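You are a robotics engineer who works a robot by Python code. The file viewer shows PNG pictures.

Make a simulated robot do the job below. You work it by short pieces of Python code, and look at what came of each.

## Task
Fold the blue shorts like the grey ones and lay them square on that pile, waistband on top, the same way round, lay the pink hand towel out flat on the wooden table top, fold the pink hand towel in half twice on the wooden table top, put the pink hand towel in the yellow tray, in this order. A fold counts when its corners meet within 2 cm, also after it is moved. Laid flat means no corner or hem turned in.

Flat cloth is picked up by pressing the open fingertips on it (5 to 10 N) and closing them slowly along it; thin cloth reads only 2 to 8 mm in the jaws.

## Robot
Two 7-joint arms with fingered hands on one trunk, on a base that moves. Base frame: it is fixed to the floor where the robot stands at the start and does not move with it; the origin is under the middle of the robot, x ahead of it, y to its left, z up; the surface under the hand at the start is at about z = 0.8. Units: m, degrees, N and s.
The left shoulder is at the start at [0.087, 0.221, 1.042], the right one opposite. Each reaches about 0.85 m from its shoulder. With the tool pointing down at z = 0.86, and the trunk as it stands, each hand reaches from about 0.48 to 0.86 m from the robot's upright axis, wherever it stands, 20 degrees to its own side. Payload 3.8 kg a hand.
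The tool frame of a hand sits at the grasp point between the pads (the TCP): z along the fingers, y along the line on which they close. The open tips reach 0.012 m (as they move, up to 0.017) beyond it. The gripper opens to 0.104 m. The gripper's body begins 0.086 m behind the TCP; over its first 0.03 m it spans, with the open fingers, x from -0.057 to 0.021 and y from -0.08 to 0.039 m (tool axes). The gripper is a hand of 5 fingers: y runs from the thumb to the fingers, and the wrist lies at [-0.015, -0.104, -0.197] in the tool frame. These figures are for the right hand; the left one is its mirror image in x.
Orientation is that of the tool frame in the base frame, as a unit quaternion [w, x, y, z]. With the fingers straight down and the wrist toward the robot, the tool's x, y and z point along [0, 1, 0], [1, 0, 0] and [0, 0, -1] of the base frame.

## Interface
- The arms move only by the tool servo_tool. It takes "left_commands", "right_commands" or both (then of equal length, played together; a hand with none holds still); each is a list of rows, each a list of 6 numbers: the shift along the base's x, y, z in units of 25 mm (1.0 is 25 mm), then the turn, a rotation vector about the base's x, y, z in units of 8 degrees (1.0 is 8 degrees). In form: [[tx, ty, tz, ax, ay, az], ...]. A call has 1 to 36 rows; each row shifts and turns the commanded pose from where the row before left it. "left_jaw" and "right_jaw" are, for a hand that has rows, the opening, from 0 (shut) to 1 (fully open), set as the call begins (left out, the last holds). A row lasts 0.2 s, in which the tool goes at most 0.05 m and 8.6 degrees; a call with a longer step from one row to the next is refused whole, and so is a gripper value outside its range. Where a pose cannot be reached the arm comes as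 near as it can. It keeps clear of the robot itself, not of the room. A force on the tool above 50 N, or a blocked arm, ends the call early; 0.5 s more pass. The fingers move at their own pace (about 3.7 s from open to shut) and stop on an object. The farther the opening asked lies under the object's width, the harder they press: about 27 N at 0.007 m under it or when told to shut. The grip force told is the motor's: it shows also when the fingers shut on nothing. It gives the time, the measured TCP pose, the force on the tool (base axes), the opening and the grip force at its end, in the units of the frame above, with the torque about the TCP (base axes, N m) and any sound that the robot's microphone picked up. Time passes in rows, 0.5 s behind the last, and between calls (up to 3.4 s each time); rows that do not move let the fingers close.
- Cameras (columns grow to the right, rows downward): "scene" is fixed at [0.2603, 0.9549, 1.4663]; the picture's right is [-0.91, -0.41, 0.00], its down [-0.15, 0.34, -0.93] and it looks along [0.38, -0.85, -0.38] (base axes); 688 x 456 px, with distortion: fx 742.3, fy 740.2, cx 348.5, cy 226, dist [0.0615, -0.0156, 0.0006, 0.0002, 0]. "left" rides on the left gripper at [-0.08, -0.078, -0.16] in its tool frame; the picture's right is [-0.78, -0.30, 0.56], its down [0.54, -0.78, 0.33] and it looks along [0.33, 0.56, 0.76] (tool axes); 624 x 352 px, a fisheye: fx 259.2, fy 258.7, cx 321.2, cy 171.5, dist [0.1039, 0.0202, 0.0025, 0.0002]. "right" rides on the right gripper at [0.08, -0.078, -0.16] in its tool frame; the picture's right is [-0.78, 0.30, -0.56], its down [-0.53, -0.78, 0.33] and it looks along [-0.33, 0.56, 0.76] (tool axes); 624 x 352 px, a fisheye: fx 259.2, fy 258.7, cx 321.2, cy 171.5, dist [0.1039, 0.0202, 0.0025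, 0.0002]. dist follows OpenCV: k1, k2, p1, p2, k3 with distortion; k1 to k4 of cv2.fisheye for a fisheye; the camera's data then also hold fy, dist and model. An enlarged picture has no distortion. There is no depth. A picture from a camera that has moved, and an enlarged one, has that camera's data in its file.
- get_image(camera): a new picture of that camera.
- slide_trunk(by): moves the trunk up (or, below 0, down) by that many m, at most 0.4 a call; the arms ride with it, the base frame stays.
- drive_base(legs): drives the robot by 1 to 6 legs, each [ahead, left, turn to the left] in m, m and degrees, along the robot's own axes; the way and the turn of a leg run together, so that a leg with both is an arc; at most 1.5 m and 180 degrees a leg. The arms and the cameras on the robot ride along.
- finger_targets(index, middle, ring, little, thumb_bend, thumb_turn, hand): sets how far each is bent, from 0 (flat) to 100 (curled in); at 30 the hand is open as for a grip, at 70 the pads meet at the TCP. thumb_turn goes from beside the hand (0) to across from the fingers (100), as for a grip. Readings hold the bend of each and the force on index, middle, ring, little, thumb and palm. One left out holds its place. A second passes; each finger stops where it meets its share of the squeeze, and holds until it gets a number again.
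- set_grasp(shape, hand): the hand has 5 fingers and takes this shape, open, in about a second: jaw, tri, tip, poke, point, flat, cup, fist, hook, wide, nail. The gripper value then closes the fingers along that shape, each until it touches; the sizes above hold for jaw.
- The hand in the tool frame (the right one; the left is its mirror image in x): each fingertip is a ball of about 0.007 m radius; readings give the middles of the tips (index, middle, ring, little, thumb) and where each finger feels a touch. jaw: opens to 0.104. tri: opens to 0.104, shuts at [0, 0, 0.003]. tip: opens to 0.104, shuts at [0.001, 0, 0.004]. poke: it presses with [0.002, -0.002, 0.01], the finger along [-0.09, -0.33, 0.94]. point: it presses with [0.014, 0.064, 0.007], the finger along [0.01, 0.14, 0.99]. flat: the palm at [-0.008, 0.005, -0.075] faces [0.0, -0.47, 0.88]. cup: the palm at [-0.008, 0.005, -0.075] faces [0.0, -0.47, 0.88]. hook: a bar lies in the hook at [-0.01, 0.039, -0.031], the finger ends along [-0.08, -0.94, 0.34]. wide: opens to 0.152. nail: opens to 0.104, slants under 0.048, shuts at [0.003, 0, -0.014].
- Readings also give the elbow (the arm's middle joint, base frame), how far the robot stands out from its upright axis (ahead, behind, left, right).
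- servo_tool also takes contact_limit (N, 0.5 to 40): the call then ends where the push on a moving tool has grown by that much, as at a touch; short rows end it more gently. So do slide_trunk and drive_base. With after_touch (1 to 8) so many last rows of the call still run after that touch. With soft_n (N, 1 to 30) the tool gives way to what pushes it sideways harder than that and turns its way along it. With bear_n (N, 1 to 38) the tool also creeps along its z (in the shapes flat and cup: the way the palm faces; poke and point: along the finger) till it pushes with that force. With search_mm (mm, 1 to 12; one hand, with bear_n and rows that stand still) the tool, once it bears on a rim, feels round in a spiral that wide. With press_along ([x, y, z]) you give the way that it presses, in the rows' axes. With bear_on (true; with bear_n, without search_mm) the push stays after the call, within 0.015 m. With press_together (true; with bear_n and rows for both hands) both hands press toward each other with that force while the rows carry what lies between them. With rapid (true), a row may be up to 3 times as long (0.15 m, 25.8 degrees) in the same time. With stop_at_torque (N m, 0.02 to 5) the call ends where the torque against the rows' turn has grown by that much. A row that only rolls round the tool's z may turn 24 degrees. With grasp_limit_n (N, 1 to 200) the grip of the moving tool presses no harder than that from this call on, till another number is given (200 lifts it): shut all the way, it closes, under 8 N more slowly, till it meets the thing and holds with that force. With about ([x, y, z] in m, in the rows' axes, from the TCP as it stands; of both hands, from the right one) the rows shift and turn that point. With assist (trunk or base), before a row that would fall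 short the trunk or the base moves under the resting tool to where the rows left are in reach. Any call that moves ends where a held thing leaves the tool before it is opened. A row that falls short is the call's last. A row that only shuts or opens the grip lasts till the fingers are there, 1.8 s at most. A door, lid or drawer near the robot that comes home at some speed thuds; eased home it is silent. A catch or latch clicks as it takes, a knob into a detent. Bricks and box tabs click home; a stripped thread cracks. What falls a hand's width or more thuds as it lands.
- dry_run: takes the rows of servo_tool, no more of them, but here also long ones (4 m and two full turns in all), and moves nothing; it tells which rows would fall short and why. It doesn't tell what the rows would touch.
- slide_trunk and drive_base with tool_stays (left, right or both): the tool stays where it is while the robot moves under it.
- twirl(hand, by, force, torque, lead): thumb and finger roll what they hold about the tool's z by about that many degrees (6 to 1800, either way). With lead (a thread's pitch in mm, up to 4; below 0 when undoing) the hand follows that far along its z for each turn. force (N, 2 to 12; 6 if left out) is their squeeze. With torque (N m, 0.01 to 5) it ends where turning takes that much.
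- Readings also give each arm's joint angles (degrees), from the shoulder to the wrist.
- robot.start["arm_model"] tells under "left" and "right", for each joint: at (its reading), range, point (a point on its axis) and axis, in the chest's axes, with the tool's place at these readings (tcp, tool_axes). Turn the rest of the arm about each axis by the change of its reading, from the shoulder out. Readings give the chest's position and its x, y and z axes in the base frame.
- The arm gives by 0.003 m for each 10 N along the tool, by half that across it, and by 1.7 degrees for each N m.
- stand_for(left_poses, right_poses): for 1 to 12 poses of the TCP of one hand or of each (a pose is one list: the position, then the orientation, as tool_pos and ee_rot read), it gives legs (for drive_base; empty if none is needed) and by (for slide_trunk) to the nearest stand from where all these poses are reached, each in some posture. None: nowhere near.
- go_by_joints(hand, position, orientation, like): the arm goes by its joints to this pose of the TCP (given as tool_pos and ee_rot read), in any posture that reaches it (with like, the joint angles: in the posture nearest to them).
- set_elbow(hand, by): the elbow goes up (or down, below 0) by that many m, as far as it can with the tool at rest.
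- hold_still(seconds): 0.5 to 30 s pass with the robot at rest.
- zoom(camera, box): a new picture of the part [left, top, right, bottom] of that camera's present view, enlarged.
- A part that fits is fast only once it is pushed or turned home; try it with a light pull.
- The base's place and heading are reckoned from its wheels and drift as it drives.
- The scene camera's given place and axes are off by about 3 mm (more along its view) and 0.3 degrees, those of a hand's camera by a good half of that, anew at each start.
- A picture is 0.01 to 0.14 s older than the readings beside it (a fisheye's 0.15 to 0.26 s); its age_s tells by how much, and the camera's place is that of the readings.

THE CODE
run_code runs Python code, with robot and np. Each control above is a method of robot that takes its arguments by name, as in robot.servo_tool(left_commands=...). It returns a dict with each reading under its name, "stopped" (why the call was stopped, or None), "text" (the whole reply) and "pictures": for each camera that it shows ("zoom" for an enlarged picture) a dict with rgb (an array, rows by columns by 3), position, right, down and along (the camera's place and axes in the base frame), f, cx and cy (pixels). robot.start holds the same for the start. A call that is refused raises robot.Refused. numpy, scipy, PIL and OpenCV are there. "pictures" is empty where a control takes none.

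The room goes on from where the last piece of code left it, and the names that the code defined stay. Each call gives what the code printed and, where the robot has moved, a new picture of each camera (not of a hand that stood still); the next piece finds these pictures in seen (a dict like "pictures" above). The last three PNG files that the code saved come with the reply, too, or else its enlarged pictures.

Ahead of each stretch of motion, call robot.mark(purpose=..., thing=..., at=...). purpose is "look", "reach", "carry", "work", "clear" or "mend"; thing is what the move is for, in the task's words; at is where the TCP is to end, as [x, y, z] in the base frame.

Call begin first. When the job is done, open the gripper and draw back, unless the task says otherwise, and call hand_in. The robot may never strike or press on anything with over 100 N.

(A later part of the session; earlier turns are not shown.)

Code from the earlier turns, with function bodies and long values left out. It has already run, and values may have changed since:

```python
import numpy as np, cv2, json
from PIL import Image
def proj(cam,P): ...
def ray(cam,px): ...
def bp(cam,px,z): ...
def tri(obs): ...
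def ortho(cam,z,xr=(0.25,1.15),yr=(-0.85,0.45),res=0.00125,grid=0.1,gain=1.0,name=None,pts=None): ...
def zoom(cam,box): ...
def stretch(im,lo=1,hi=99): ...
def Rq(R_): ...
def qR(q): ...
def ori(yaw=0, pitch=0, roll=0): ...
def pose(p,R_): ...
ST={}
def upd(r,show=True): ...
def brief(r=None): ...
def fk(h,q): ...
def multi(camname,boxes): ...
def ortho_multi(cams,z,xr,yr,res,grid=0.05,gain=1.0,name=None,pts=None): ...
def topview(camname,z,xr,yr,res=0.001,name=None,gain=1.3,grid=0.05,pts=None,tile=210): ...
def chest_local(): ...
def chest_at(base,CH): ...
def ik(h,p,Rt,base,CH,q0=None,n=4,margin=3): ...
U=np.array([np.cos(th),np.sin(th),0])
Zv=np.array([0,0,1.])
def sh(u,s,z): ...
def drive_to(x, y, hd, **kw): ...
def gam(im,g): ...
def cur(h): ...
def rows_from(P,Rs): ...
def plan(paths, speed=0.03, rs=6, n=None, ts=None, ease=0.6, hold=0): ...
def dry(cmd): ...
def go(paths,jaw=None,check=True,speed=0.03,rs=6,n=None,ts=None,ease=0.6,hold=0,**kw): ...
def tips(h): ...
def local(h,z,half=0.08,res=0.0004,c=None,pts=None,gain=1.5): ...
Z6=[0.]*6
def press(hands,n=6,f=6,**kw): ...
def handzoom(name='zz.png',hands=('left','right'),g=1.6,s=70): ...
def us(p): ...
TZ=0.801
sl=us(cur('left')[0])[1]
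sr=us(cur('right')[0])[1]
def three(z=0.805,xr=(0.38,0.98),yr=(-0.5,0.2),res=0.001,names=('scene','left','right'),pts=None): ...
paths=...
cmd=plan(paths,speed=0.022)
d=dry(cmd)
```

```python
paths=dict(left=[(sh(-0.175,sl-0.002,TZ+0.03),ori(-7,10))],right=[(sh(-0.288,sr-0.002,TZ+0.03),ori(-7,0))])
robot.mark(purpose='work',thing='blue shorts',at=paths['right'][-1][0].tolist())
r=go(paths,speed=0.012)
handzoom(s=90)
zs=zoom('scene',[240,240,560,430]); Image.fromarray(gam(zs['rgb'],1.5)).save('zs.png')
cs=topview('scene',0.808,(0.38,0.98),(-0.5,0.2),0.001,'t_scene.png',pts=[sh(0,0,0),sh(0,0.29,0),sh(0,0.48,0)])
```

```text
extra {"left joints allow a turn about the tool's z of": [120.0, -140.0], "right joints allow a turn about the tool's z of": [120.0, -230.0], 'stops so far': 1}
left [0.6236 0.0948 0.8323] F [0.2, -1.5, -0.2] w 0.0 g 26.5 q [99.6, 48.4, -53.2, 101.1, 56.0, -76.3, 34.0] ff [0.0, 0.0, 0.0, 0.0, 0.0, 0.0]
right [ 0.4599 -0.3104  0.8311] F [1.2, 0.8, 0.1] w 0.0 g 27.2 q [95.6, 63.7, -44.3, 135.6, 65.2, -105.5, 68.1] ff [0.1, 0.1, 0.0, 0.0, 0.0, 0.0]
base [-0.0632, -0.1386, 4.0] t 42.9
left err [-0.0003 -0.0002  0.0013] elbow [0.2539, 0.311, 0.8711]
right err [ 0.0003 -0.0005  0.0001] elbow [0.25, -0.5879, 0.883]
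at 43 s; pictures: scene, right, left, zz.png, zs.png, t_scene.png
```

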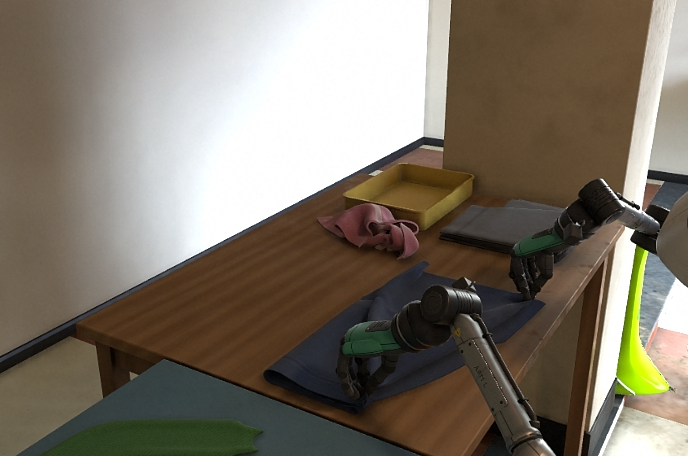

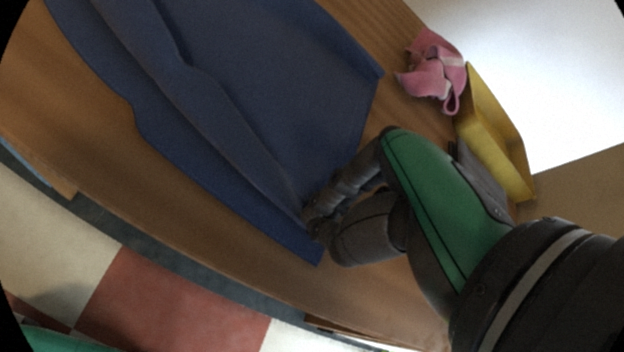

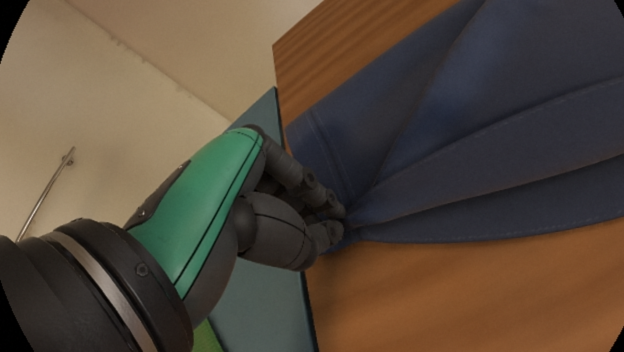

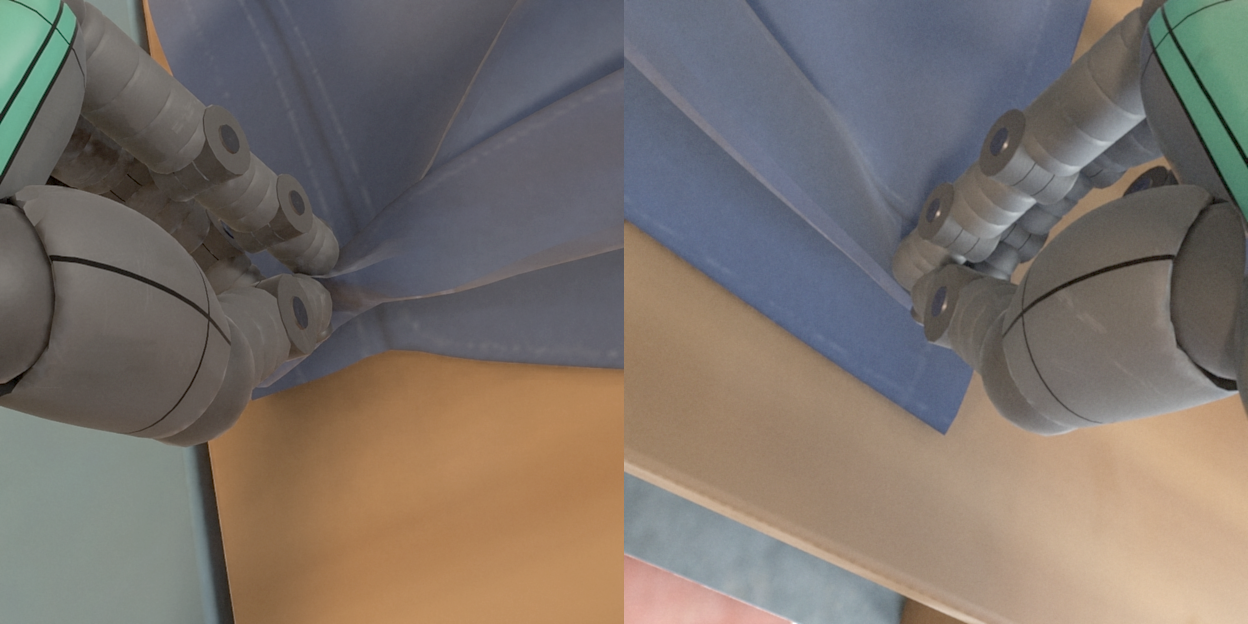

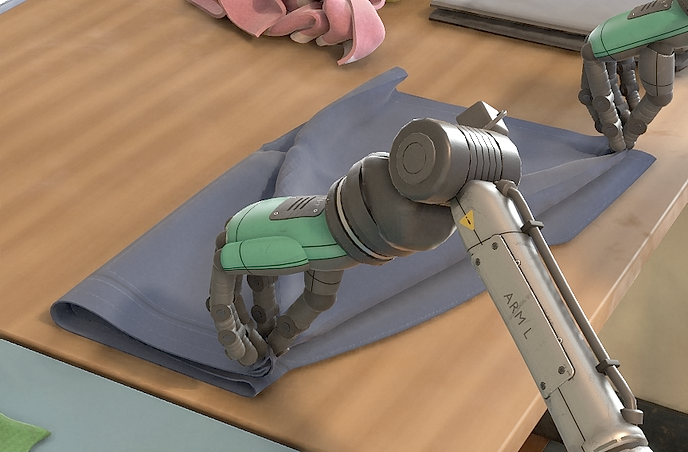

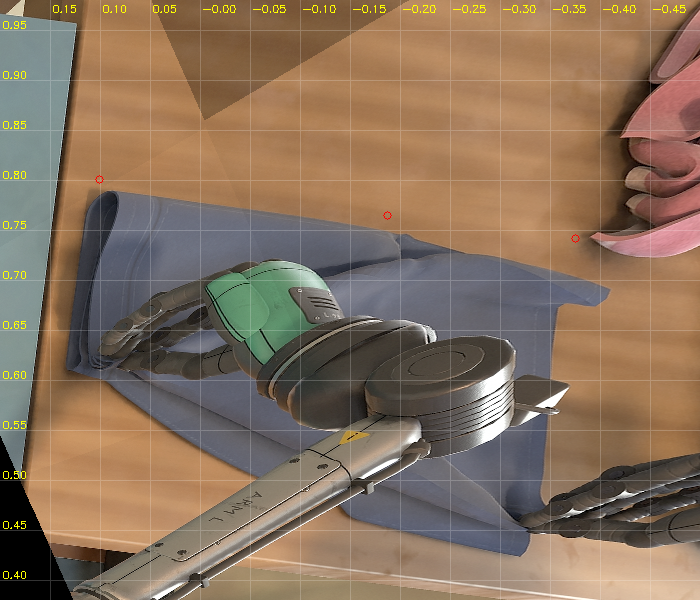

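```python
pl=cur('left')[0]; pr=cur('right')[0]
robot.mark(purpose='clear',thing='blue shorts',at=(pr+[0.02,0,0.1]).tolist())
r=go(dict(left=[(pl-Zv*0.004,None)],right=[(pr-Zv*0.006,None)]),jaw=dict(left=0.3,right=0.3),n=3,hold=3)
pl=cur('left')[0]; pr=cur('right')[0]
r=go(dict(left=[(pl+Zv*0.04,None),(pl+Zv*0.09+U*0.0,None)],right=[(pr+Zv*0.04,None),(pr+Zv*0.09+U*0.02,ori(-7,5))]),speed=0.025)
zs=zoom('scene',[240,240,560,430]); Image.fromarray(gam(zs['rgb'],1.5)).save('zs.png')
cs=topview('scene',0.808,(0.38,0.98),(-0.5,0.2),0.001,'t_scene.png')
cr=topview('right',0.808,(0.38,0.98),(-0.5,0.2),0.001,'t_right.png')
```

```text
extra {'left_mean force': [-0.33, -0.1, 0.15], 'right_mean force': [-0.07, -0.01, 0.53], "left joints allow a turn about the tool's z of": [120.0, -140.0], "right joints allow a turn about the tool's z of": [120.0, -230.0], 'stops so far': 1}
left [0.6234 0.0955 0.8279] F [-0.2, -0.1, 0.1] w 0.0312 g 0.0 q [100.1, 49.2, -54.9, 101.4, 56.4, -75.3, 34.5] ff [0.1, 0.0, 0.1, 0.0, 0.1, 0.0]
right [ 0.4596 -0.3101  0.8252] F [-0.1, 0.1, 0.5] w 0.03 g 0.0 q [94.8, 64.0, -44.7, 136.1, 64.5, -104.8, 68.4] ff [0.0, 0.0, 0.0, 0.1, 0.1, 0.0]
base [-0.0632, -0.1386, 4.0] t 44.3
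left err [-0.0002  0.0007 -0.0004] elbow [0.2508, 0.3138, 0.8739]
right err [-0.0003  0.0003  0.0001] elbow [0.248, -0.5889, 0.882]
extra {"left joints allow a turn about the tool's z of": [100.0, -130.0], "right joints allow a turn about the tool's z of": [80.0, -190.0], 'stops so far': 1}
left [0.624  0.0956 0.9168] F [-0.2, 0.2, 0.2] w 0.0312 g 0.1 q [110.5, 43.9, -51.7, 94.2, 61.1, -84.6, 30.4] ff [0.0, 0.1, 0.0, 0.0, 0.0, 0.1]
right [ 0.4799 -0.3129  0.9145] F [-0.1, -0.3, 0.0] w 0.03 g 0.1 q [116.6, 61.7, -52.8, 127.4, 71.3, -106.5, 65.4] ff [0.0, 0.0, 0.1, 0.0, 0.1, 0.1]
base [-0.0632, -0.1386, 4.0] t 46.0
left err [ 0.0006  0.0001 -0.0011] elbow [0.2739, 0.2959, 0.9099]
right err [ 0.0005 -0.0003 -0.0007] elbow [0.263, -0.581, 0.934]
at 46 s; pictures: scene, right, left, zs.png, t_scene.png, t_right.png
```

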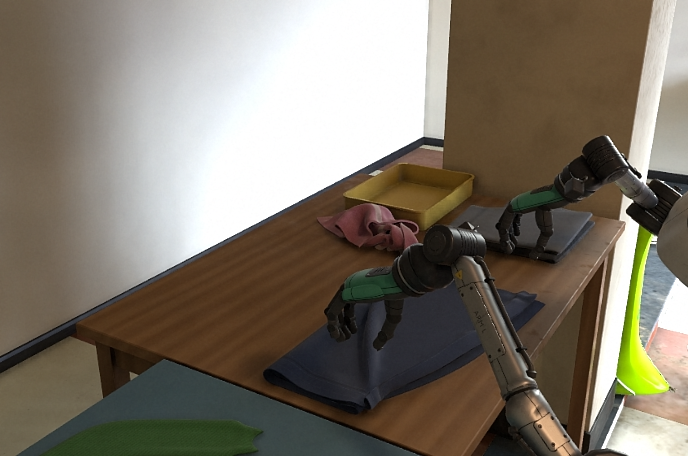

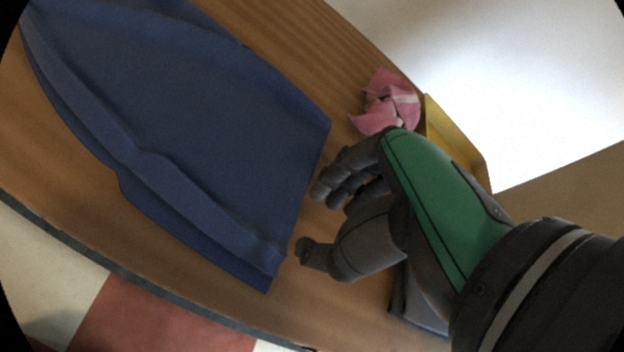

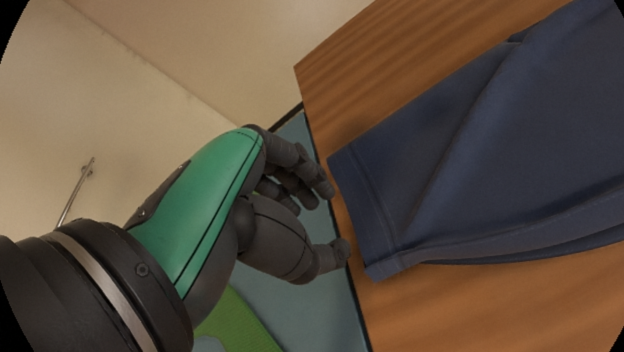

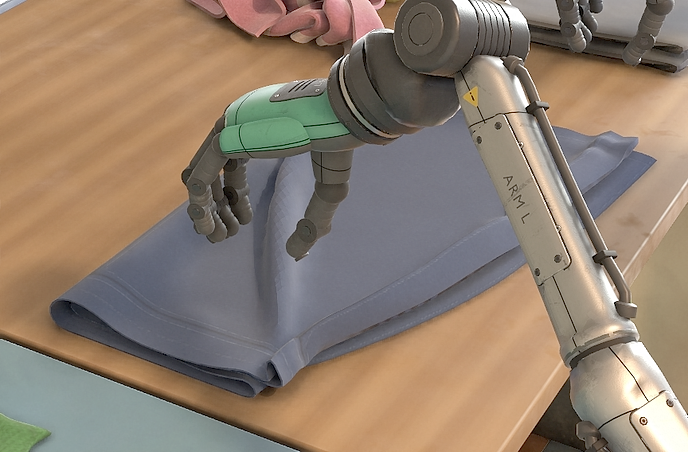

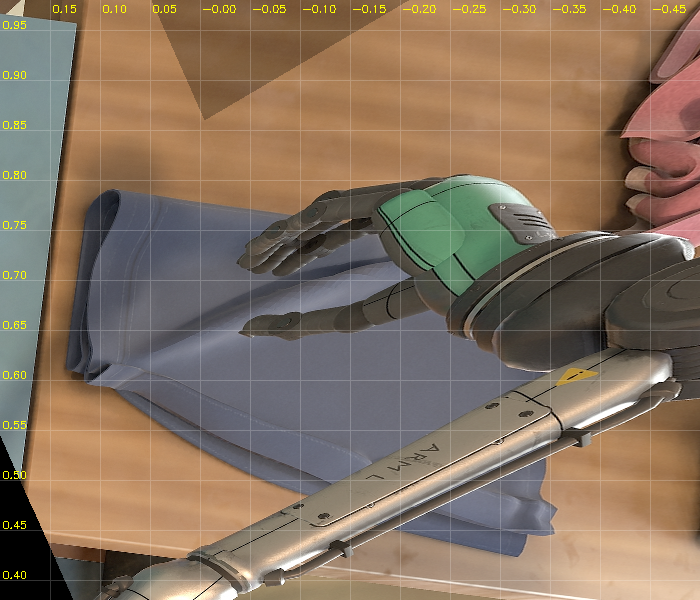

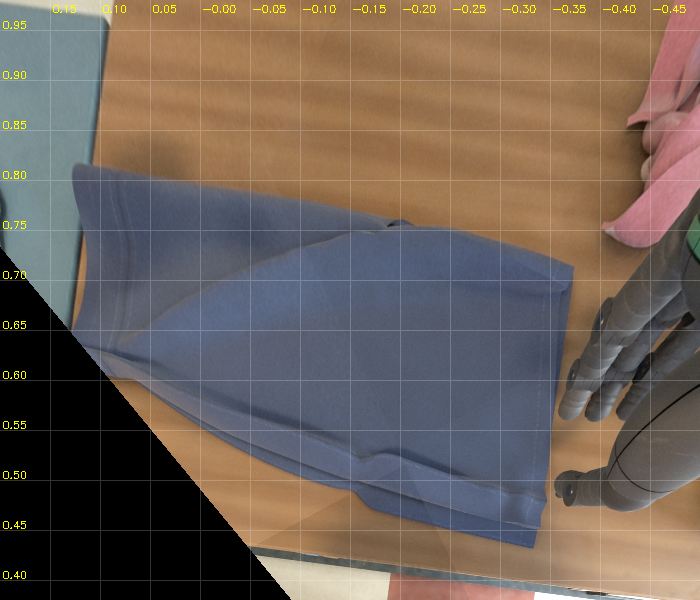

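```python
a=zoom('right',[170,170,320,320]); b=zoom('right',[170,20,350,200]); c=zoom('right',[10,0,200,200])
Image.fromarray(gam(np.hstack([a['rgb'],b['rgb']]),1.7)).save('a.png')
d=zoom('left',[320,140,470,300]); e=zoom('left',[430,0,624,200])
Image.fromarray(gam(np.hstack([d['rgb'],e['rgb']]),1.7)).save('b.png')
f=zoom('scene',[480,270,560,335]); g=zoom('scene',[320,350,420,425])
Image.fromarray(gam(np.hstack([f['rgb'],g['rgb']]),1.6)).save('c.png')
```

```text
at 46 s; pictures: a.png, b.png, c.png
```

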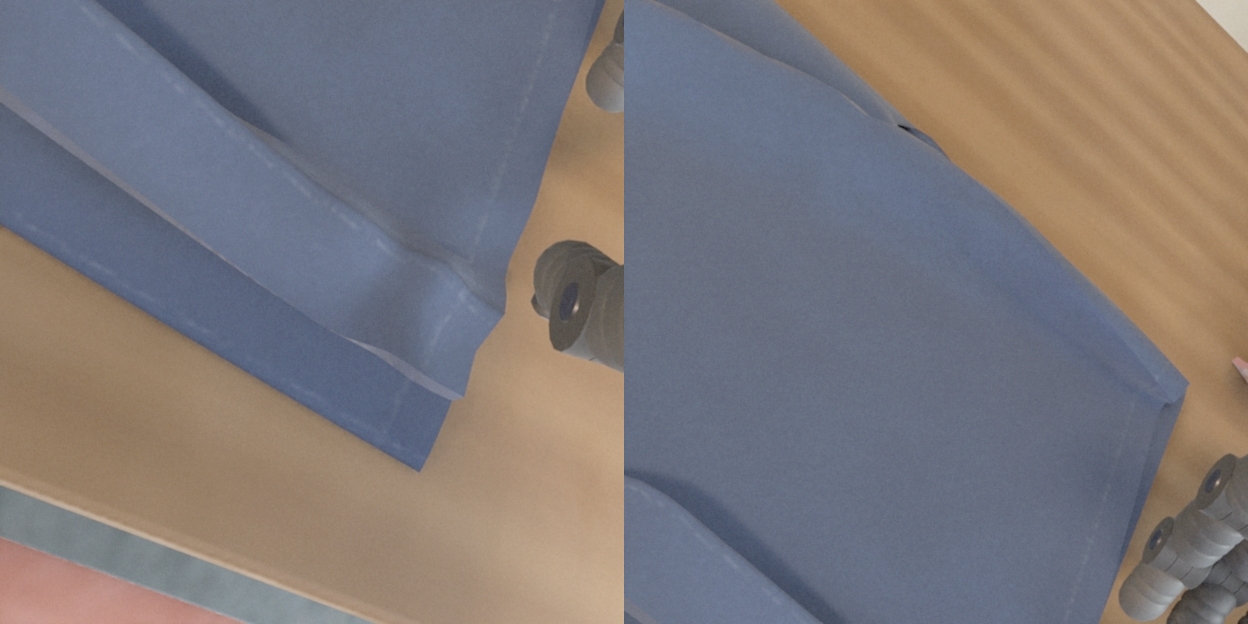

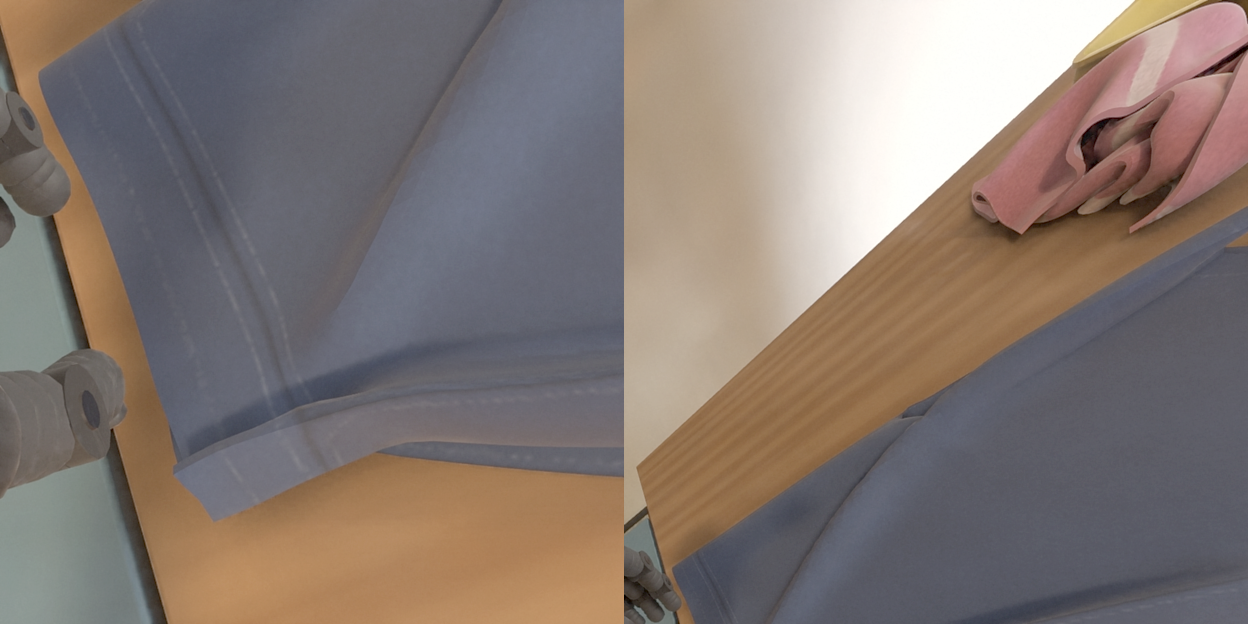

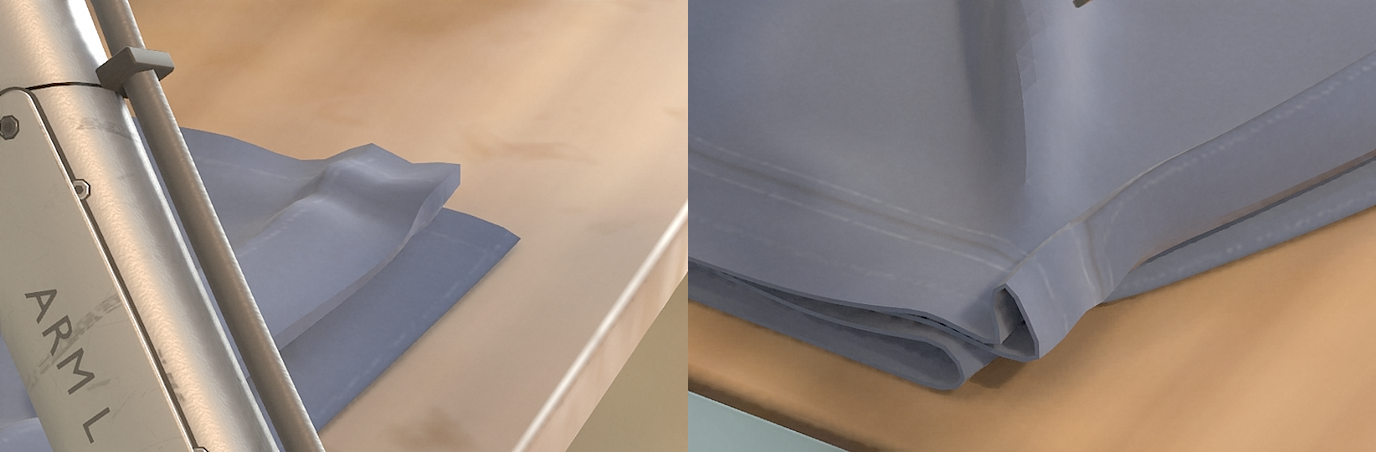

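```python
for n,o in dict(seam=[(f,(372,145)),(a,(502,315))],crease=[(f,(460,165)),(a,(465,398))],bottom=[(f,(519,238)),(a,(420,470))],
  wseam=[(g,(1003-688,287)),(d,(175,467))],wcrease=[(g,(1040-688,358)),(d,(217,520))]).items():
    p,r_=tri(o); print(n,p.round(4),np.round(r_,4),us(p))
print('bottom by right',bp(a,(420,470),0.806), 'by scene',bp(f,(519,238),0.806))
cl=topview('left',0.82,(0.40,0.70),(-0.40,0.15),0.0006,'t_left.png',gain=1.7)
cr=topview('right',0.82,(0.40,0.70),(-0.40,0.15),0.0006,'t_right.png',gain=1.7)
cs=topview('scene',0.82,(0.40,0.70),(-0.40,0.15),0.0006,'t_scene.png',gain=1.7)
```

```text
seam [ 0.4722 -0.3422  0.8158] [0.0037 0.0037] [-0.2716  0.4804]
crease [ 0.4473 -0.3366  0.817 ] [0.0037 0.0037] [-0.2969  0.478 ]
bottom [ 0.4298 -0.3375  0.7976] [0.0038 0.0038] [-0.3142  0.481 ]
wseam [0.6082 0.1174 0.8299] [0.0037 0.0037] [-0.1934  0.0075]
wcrease [0.5973 0.119  0.8131] [0.0031 0.0031] [-0.2043  0.0073]
bottom by right [ 0.43253926 -0.33370956  0.806     ] by scene [ 0.42388105 -0.32080966  0.806     ]
at 46 s; pictures: t_left.png, t_right.png, t_scene.png
```

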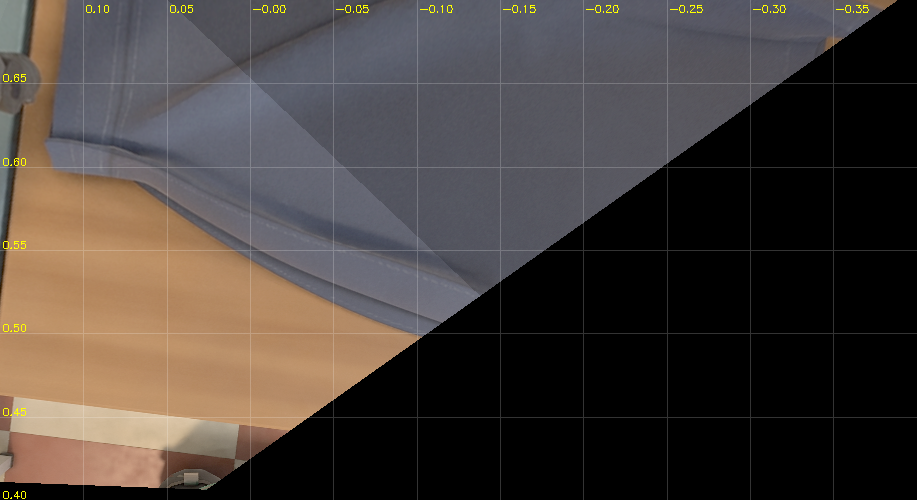

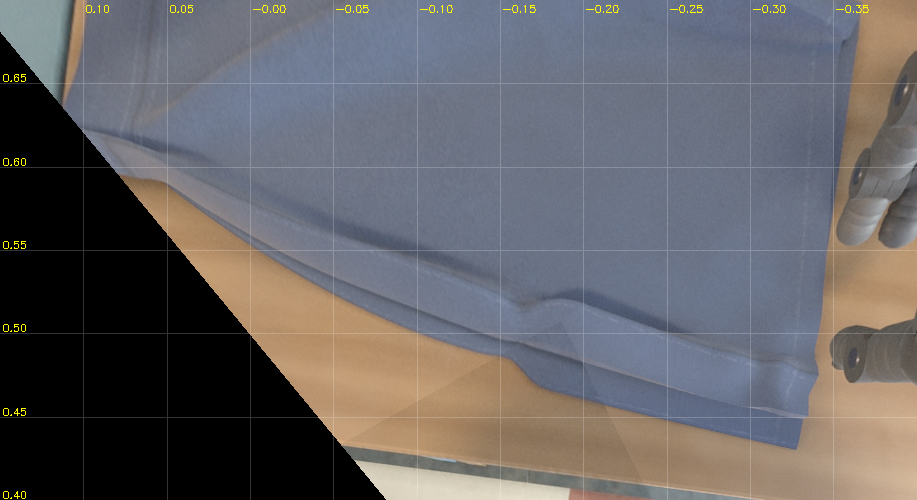

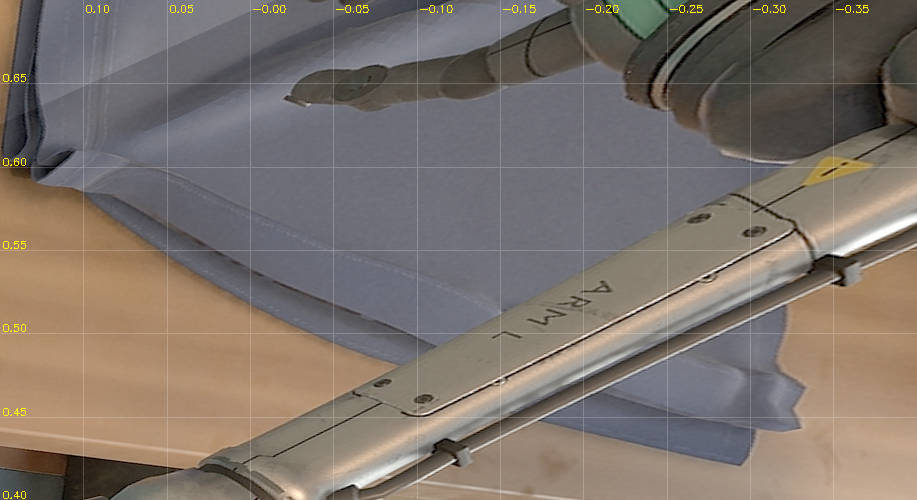

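```python
gl=np.array([0.547,-0.072,0.8195]); gr=np.array([0.483,-0.303,0.8195])
paths=dict(left=[(gl+[0.01,0.025,0.06],ori(-23,3)),(gl+Zv*0.02,ori(-25,0))],right=[(gr+[0.0,-0.003,0.06],ori(-3,1)),(gr+Zv*0.02,ori(-3,0))])
cmd=plan(paths); d=dry(cmd)
if 'every row is in reach' in d['text']:
    robot.mark(purpose='mend',thing='blue shorts',at=gr.tolist())
    r=go(paths,jaw=dict(left=0.26,right=0.26))
    i1,c1=local('left',0.82,res=0.0003); i2,c2=local('right',0.82,res=0.0003)
    Image.fromarray(np.hstack([i1,i2])).save('loc.png')
    zs=zoom('scene',[390,250,560,400]); Image.fromarray(gam(zs['rgb'],1.5)).save('zs.png')
```

```text
DRY every row is in reach
left fingertips at the last pose, as now bent (base frame): [[0.565, -0.087, 0.836], [0.572, -0.072, 0.836], [0.579, -0.057, 0.84], [0.587, -0.045, 0.852], [0.525, -0.062, 0.837]]
right fingertips at the last pose, as now bent (base frame): [[0.505, -0.298, 0.836], [0.505, -0.315, 0.836], [0.504, -0.332, 0.84], [0.505, -0.347, 0.852], [0.46, -0.302, 0.837]]
extra {"left joints allow a turn about the tool's z of": [120.0, -140.0], "right joints allow a turn about the tool's z of": [130.0, -220.0], 'stops so far': 1}
left [ 0.5462 -0.0721  0.84  ] F [-0.1, 0.1, 0.2] w 0.0258 g 0.0 q [105.7, 30.6, -57.9, 103.7, 63.7, -88.4, 35.2] ff [0.0, 0.0, 0.0, 0.0, 0.0, 0.1]
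right [ 0.4824 -0.3026  0.8397] F [-0.2, -0.2, 0.4] w 0.0279 g 0.0 q [106.6, 64.5, -56.2, 130.6, 67.7, -98.2, 64.4] ff [0.0, 0.0, 0.0, 0.0, 0.0, 0.1]
base [-0.0632, -0.1386, 4.0] t 48.5
left err [-0.0008 -0.0001  0.0005] elbow [0.3129, 0.2389, 0.886]
right err [-0.0006  0.0004  0.0002] elbow [0.252, -0.588, 0.9102]
at 48 s; pictures: scene, right, left, loc.png, zs.png
```

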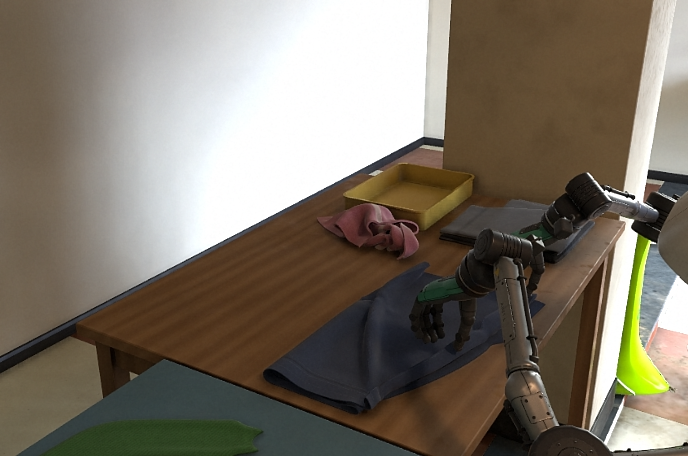

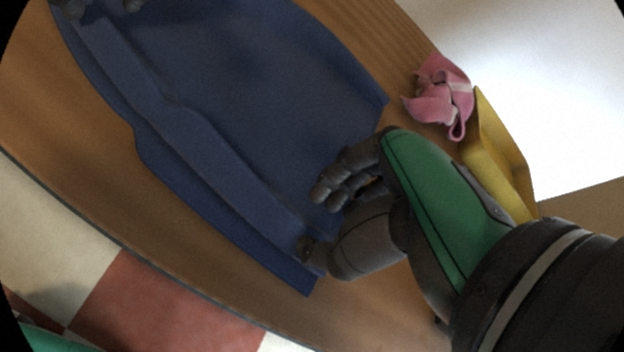

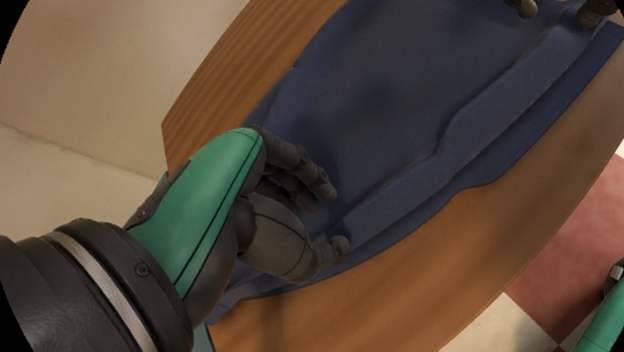

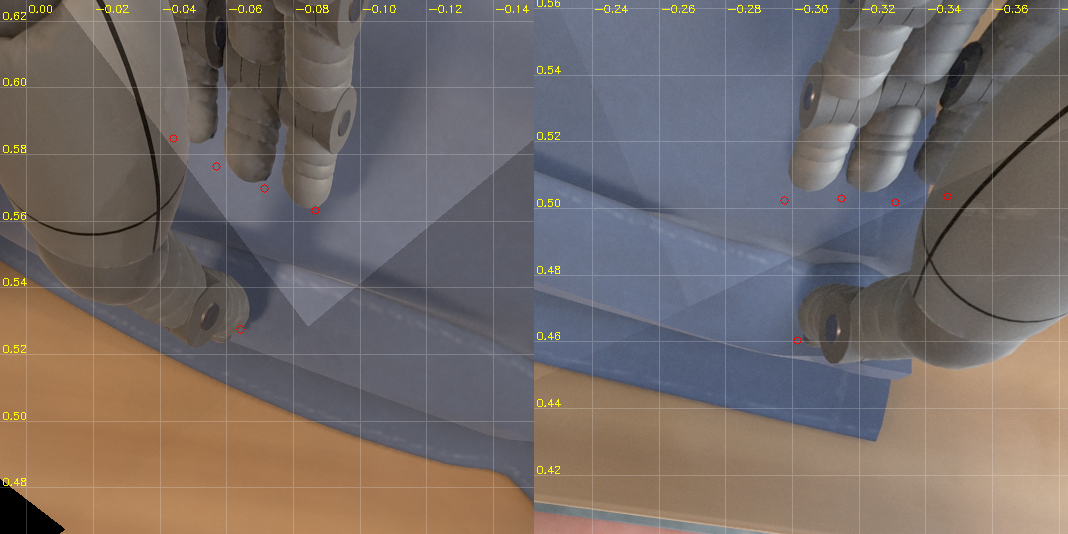

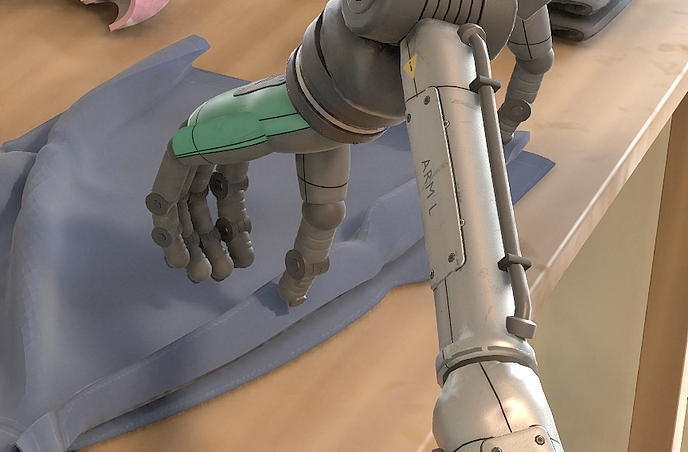

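```python
gl=gl+[0.002,0,0]; gr=gr+[0.001,0,0]
r=go(dict(left=[(gl,None)],right=[(gr,None)]),n=4,contact_limit=3)
r=upd(robot.servo_tool(left_commands=[Z6]*5,right_commands=[Z6]*5,left_jaw=0.0,right_jaw=0.0))
handzoom(s=80)
zs=zoom('scene',[390,250,560,400]); Image.fromarray(gam(zs['rgb'],1.5)).save('zs.png')
```

```text
extra {"left joints allow a turn about the tool's z of": [120.0, -140.0], "right joints allow a turn about the tool's z of": [130.0, -220.0], 'stops so far': 1}
left [ 0.5493 -0.0721  0.8199] F [0.0, -0.3, 0.2] w 0.0258 g 0.1 q [103.5, 31.2, -58.8, 104.2, 61.9, -86.5, 35.1] ff [0.1, 0.1, 0.0, 0.0, 0.0, 0.0]
right [ 0.484  -0.3029  0.8196] F [0.2, -0.4, 0.7] w 0.0282 g 0.0 q [104.0, 65.6, -57.4, 131.8, 65.2, -95.9, 65.1] ff [0.0, 0.1, 0.1, 0.0, 0.1, 0.0]
base [-0.0632, -0.1386, 4.0] t 49.9
left err [ 0.0003 -0.0001  0.0004] elbow [0.31, 0.2411, 0.8751]
right err [0.     0.0001 0.0001] elbow [0.247, -0.592, 0.903]
extra {'left_mean force': [0.07, -0.41, 0.6], 'right_mean force': [0.02, -0.34, 0.75], "left joints allow a turn about the tool's z of": [120.0, -140.0], "right joints allow a turn about the tool's z of": [130.0, -220.0], 'stops so far': 1}
left [ 0.5496 -0.0721  0.819 ] F [-0.1, -0.9, 0.9] w 0.0 g 26.5 q [103.4, 31.2, -58.9, 104.2, 61.8, -86.4, 35.1] ff [0.1, 0.0, 0.0, 0.0, 0.0, 0.0]
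right [ 0.4836 -0.3032  0.8198] F [0.0, -0.5, 0.6] w 0.0 g 27.1 q [104.0, 65.7, -57.3, 131.9, 65.3, -95.9, 65.1] ff [0.0, 0.1, 0.1, 0.1, 0.1, 0.1]
base [-0.0632, -0.1386, 4.0] t 53.3
at 54 s; pictures: scene, right, left, zz.png, zs.png
```

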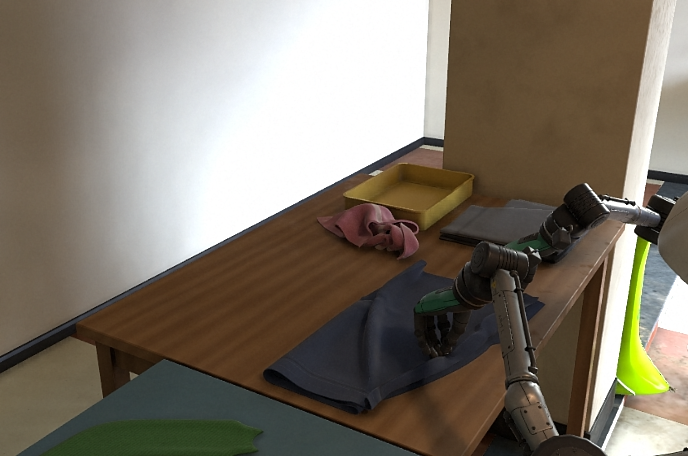

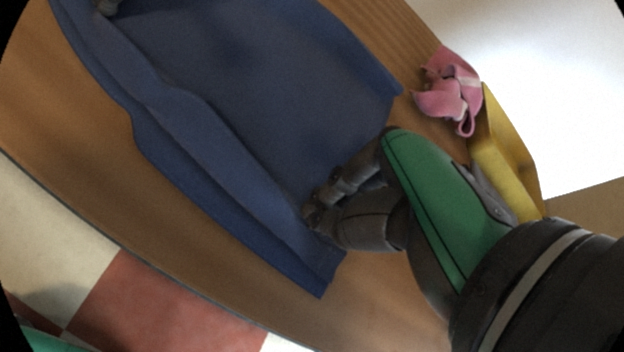

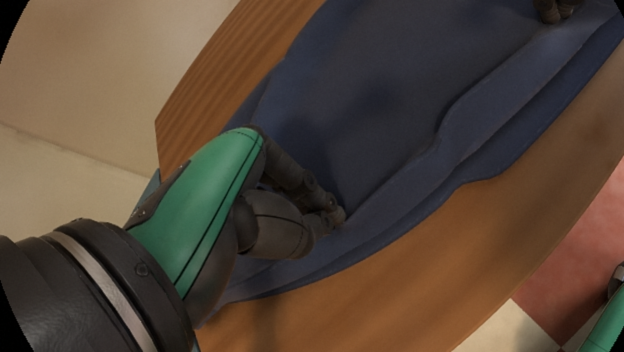

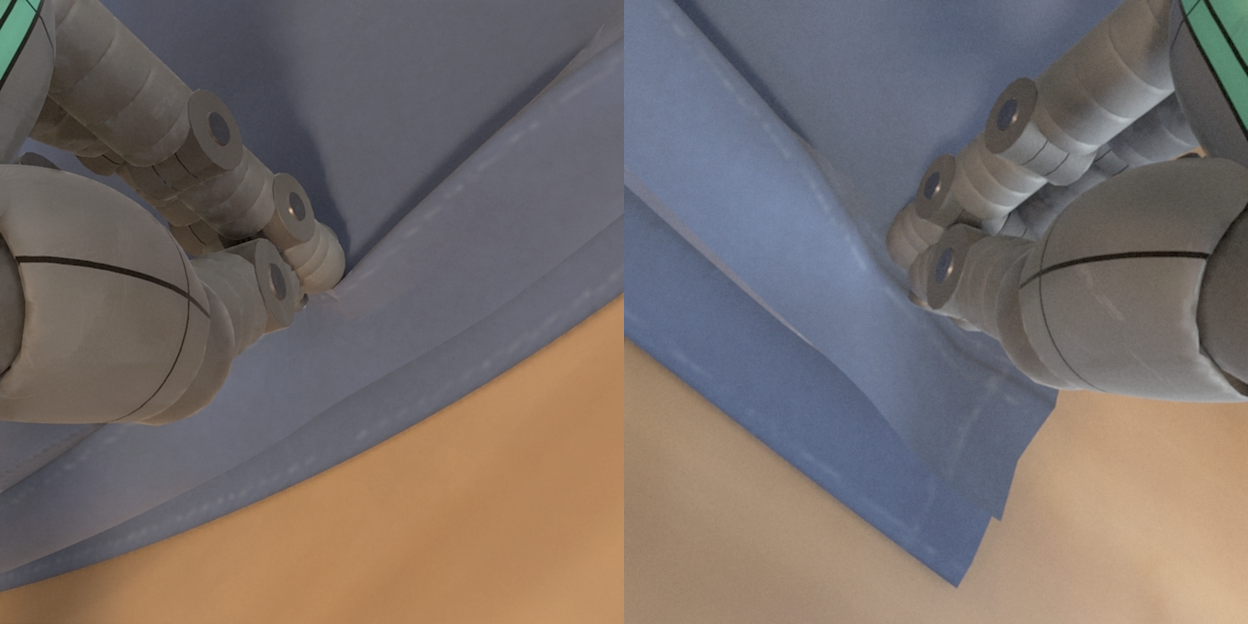

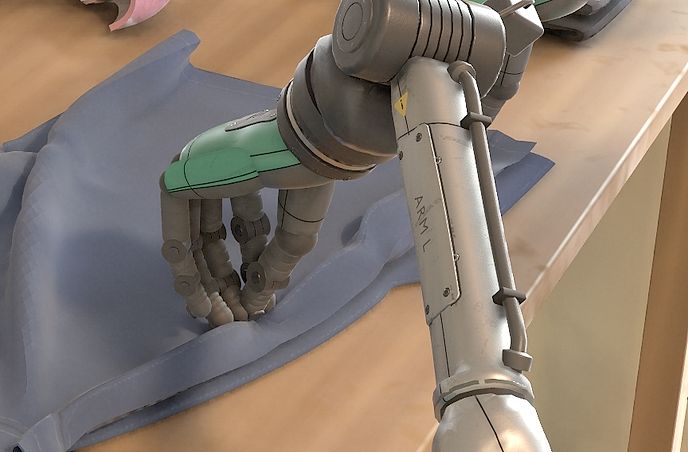

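```python
print(tips('left').round(4),tips('right').round(4),ST['left_bend'],ST['right_bend'])
pl=cur('left')[0]; pr=cur('right')[0]
paths=dict(left=[(pl+[-0.008,0.002,0.015],None),(pl+[-0.025,0.004,0.02],None)],right=[(pr+[-0.01,0.001,0.016],None),(pr+[-0.03,0.003,0.022],None)])
r=go(paths,n=7)
handzoom(s=90)
zs=zoom('scene',[390,250,560,400]); Image.fromarray(gam(zs['rgb'],1.5)).save('zs.png')
print(tips('left').round(4),tips('right').round(4),ST['left_bend'],ST['right_bend'])
```

```text
[[ 0.5457 -0.0791  0.8162]
 [ 0.5563 -0.0661  0.8126]
 [ 0.5597 -0.0466  0.8183]
 [ 0.5688 -0.0354  0.831 ]
 [ 0.5502 -0.0703  0.8182]] [[ 0.4886 -0.2963  0.8145]
 [ 0.4828 -0.3138  0.8154]
 [ 0.4815 -0.331   0.819 ]
 [ 0.483  -0.3461  0.8315]
 [ 0.4831 -0.3033  0.818 ]] [71.0, 70.0, 72.0, 72.0, 71.0, 100.0] [68.0, 72.0, 72.0, 72.0, 70.0, 100.0]
extra {"left joints allow a turn about the tool's z of": [130.0, -150.0], "right joints allow a turn about the tool's z of": [120.0, -220.0], 'stops so far': 1}
left [ 0.5242 -0.0686  0.8387] F [0.0, 0.2, 0.2] w 0.0 g 3.1 q [105.6, 33.3, -57.8, 109.1, 64.8, -89.4, 38.1] ff [0.0, 0.0, 0.0, 0.0, 0.1, 0.0]
right [ 0.4547 -0.3005  0.8423] F [0.1, -0.3, 0.5] w 0.0 g 3.1 q [106.5, 66.3, -53.7, 135.8, 70.4, -100.4, 67.5] ff [0.1, 0.0, 0.0, 0.1, 0.0, 0.0]
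base [-0.0632, -0.1386, 4.0] t 57.6
left err [-0.0004 -0.0005 -0.0003] elbow [0.3058, 0.251, 0.8839]
right err [ 0.0011 -0.0003  0.0005] elbow [0.244, -0.594, 0.91]
[[ 0.5233 -0.074   0.8361]
 [ 0.5332 -0.0592  0.8332]
 [ 0.5387 -0.045   0.8375]
 [ 0.5467 -0.0327  0.851 ]
 [ 0.5214 -0.0633  0.836 ]] [[ 0.4597 -0.2936  0.837 ]
 [ 0.4562 -0.3122  0.838 ]
 [ 0.4561 -0.3286  0.8418]
 [ 0.458  -0.3437  0.8549]
 [ 0.4506 -0.3012  0.8406]] [70.0, 70.0, 71.0, 71.0, 71.0, 100.0] [70.0, 71.0, 71.0, 71.0, 70.0, 100.0]
at 58 s; pictures: scene, right, left, zz.png, zs.png
```

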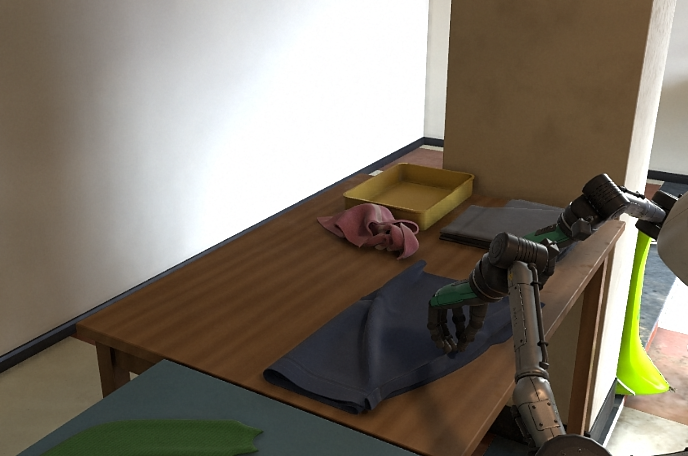

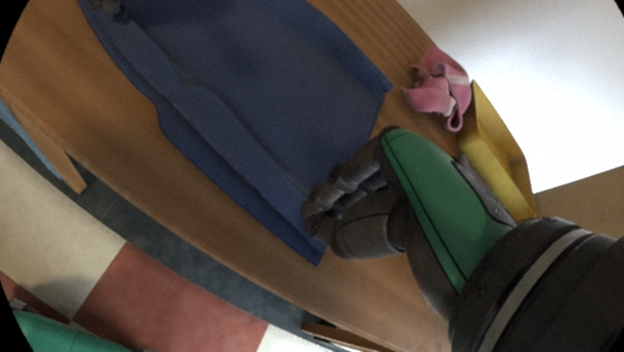

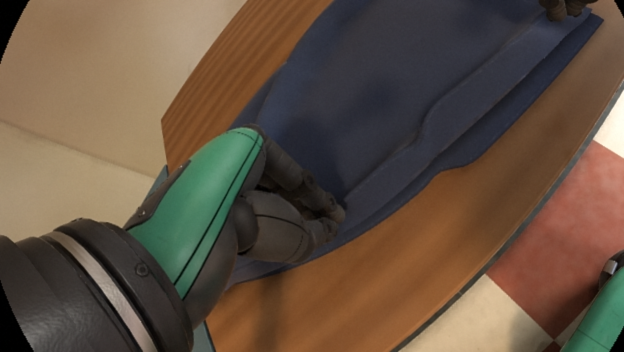

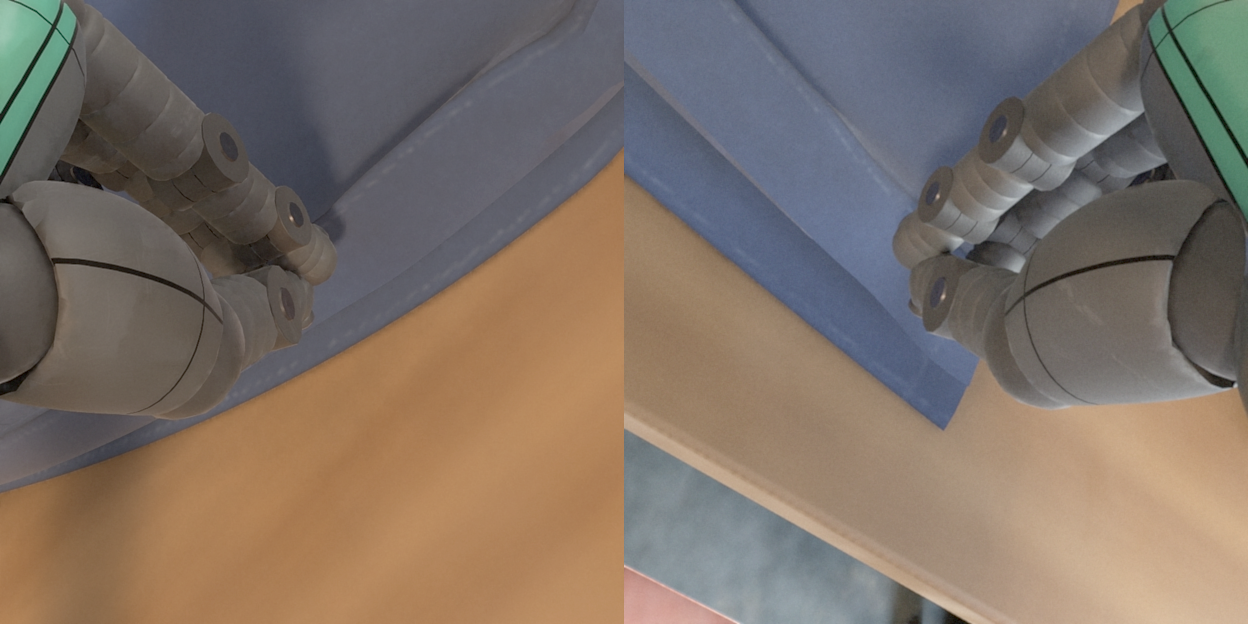

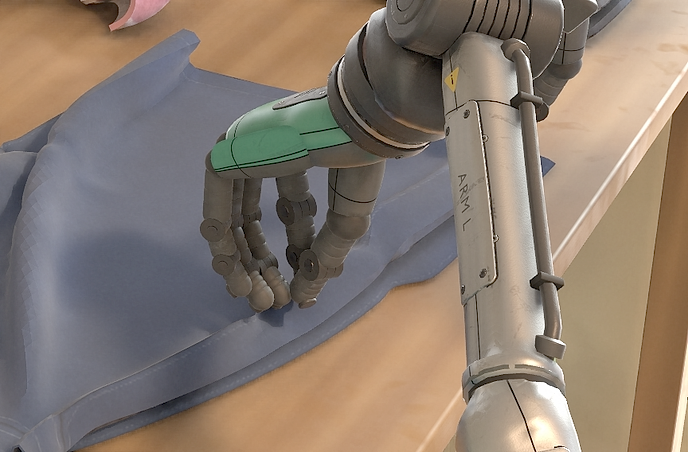

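```python
gl=np.array([0.549,-0.072,0.8215]); gr=np.array([0.483,-0.303,0.8215])
robot.mark(purpose='mend',thing='blue shorts',at=gr.tolist())
paths=dict(left=[(gl+[-0.003,0,0.018],None),(gl,None)],right=[(gr+[-0.003,0,0.018],None),(gr,None)])
r=go(paths,jaw=dict(left=0.28,right=0.28),n=9,ts=[0,2,3])
r=press(['left','right'],n=6,f=5)
print(tips('left').round(4),tips('right').round(4))
handzoom(s=80)
zs=zoom('scene',[390,250,560,400]); Image.fromarray(gam(zs['rgb'],1.5)).save('zs.png')
```

```text
extra {"left joints allow a turn about the tool's z of": [120.0, -140.0], "right joints allow a turn about the tool's z of": [130.0, -220.0], 'stops so far': 1}
left [ 0.5493 -0.0709  0.8216] F [-0.5, -0.1, 0.5] w 0.0285 g 0.0 q [104.3, 31.5, -59.1, 104.3, 62.5, -86.4, 35.2] ff [0.0, 0.0, 0.0, 0.0, 0.0, 0.0]
right [ 0.4829 -0.3025  0.8216] F [-0.2, -0.2, 0.6] w 0.0285 g 0.1 q [104.7, 65.6, -57.3, 131.9, 65.8, -96.2, 65.2] ff [0.0, 0.1, 0.0, 0.0, 0.0, 0.0]
base [-0.0632, -0.1386, 4.0] t 59.9
left err [0.0003 0.0011 0.0001] elbow [0.31, 0.243, 0.8769]
right err [-0.0001  0.0005  0.0001] elbow [0.247, -0.592, 0.904]
extra {'left_mean force': [-0.12, -0.36, 1.81], 'right_mean force': [-0.13, -0.16, 2.7], "left joints allow a turn about the tool's z of": [120.0, -150.0], "right joints allow a turn about the tool's z of": [130.0, -220.0], 'stops so far': 1}
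left [ 0.5495 -0.0716  0.8141] F [-0.3, -0.6, 4.4] w 0.0294 g 0.0 q [103.4, 31.8, -59.5, 104.7, 61.7, -85.5, 35.3] ff [0.0, 0.1, 0.1, 0.0, 0.0, 0.1]
right [ 0.483  -0.3031  0.8164] F [0.8, -0.1, 3.1] w 0.027 g 4.6 q [104.0, 66.0, -57.6, 132.3, 64.9, -95.5, 65.4] ff [0.0, 0.0, 0.1, 0.0, 0.0, 0.1]
base [-0.0632, -0.1387, 4.0] t 61.6
[[ 0.5657 -0.0858  0.8105]
 [ 0.5747 -0.0712  0.8102]
 [ 0.5811 -0.0549  0.8143]
 [ 0.5895 -0.0425  0.8266]
 [ 0.528  -0.0615  0.8109]] [[ 0.5006 -0.2979  0.814 ]
 [ 0.5022 -0.3156  0.8135]
 [ 0.4982 -0.3317  0.8172]
 [ 0.5004 -0.3457  0.828 ]
 [ 0.4693 -0.3022  0.8147]]
at 62 s; pictures: scene, right, left, zz.png, zs.png
```

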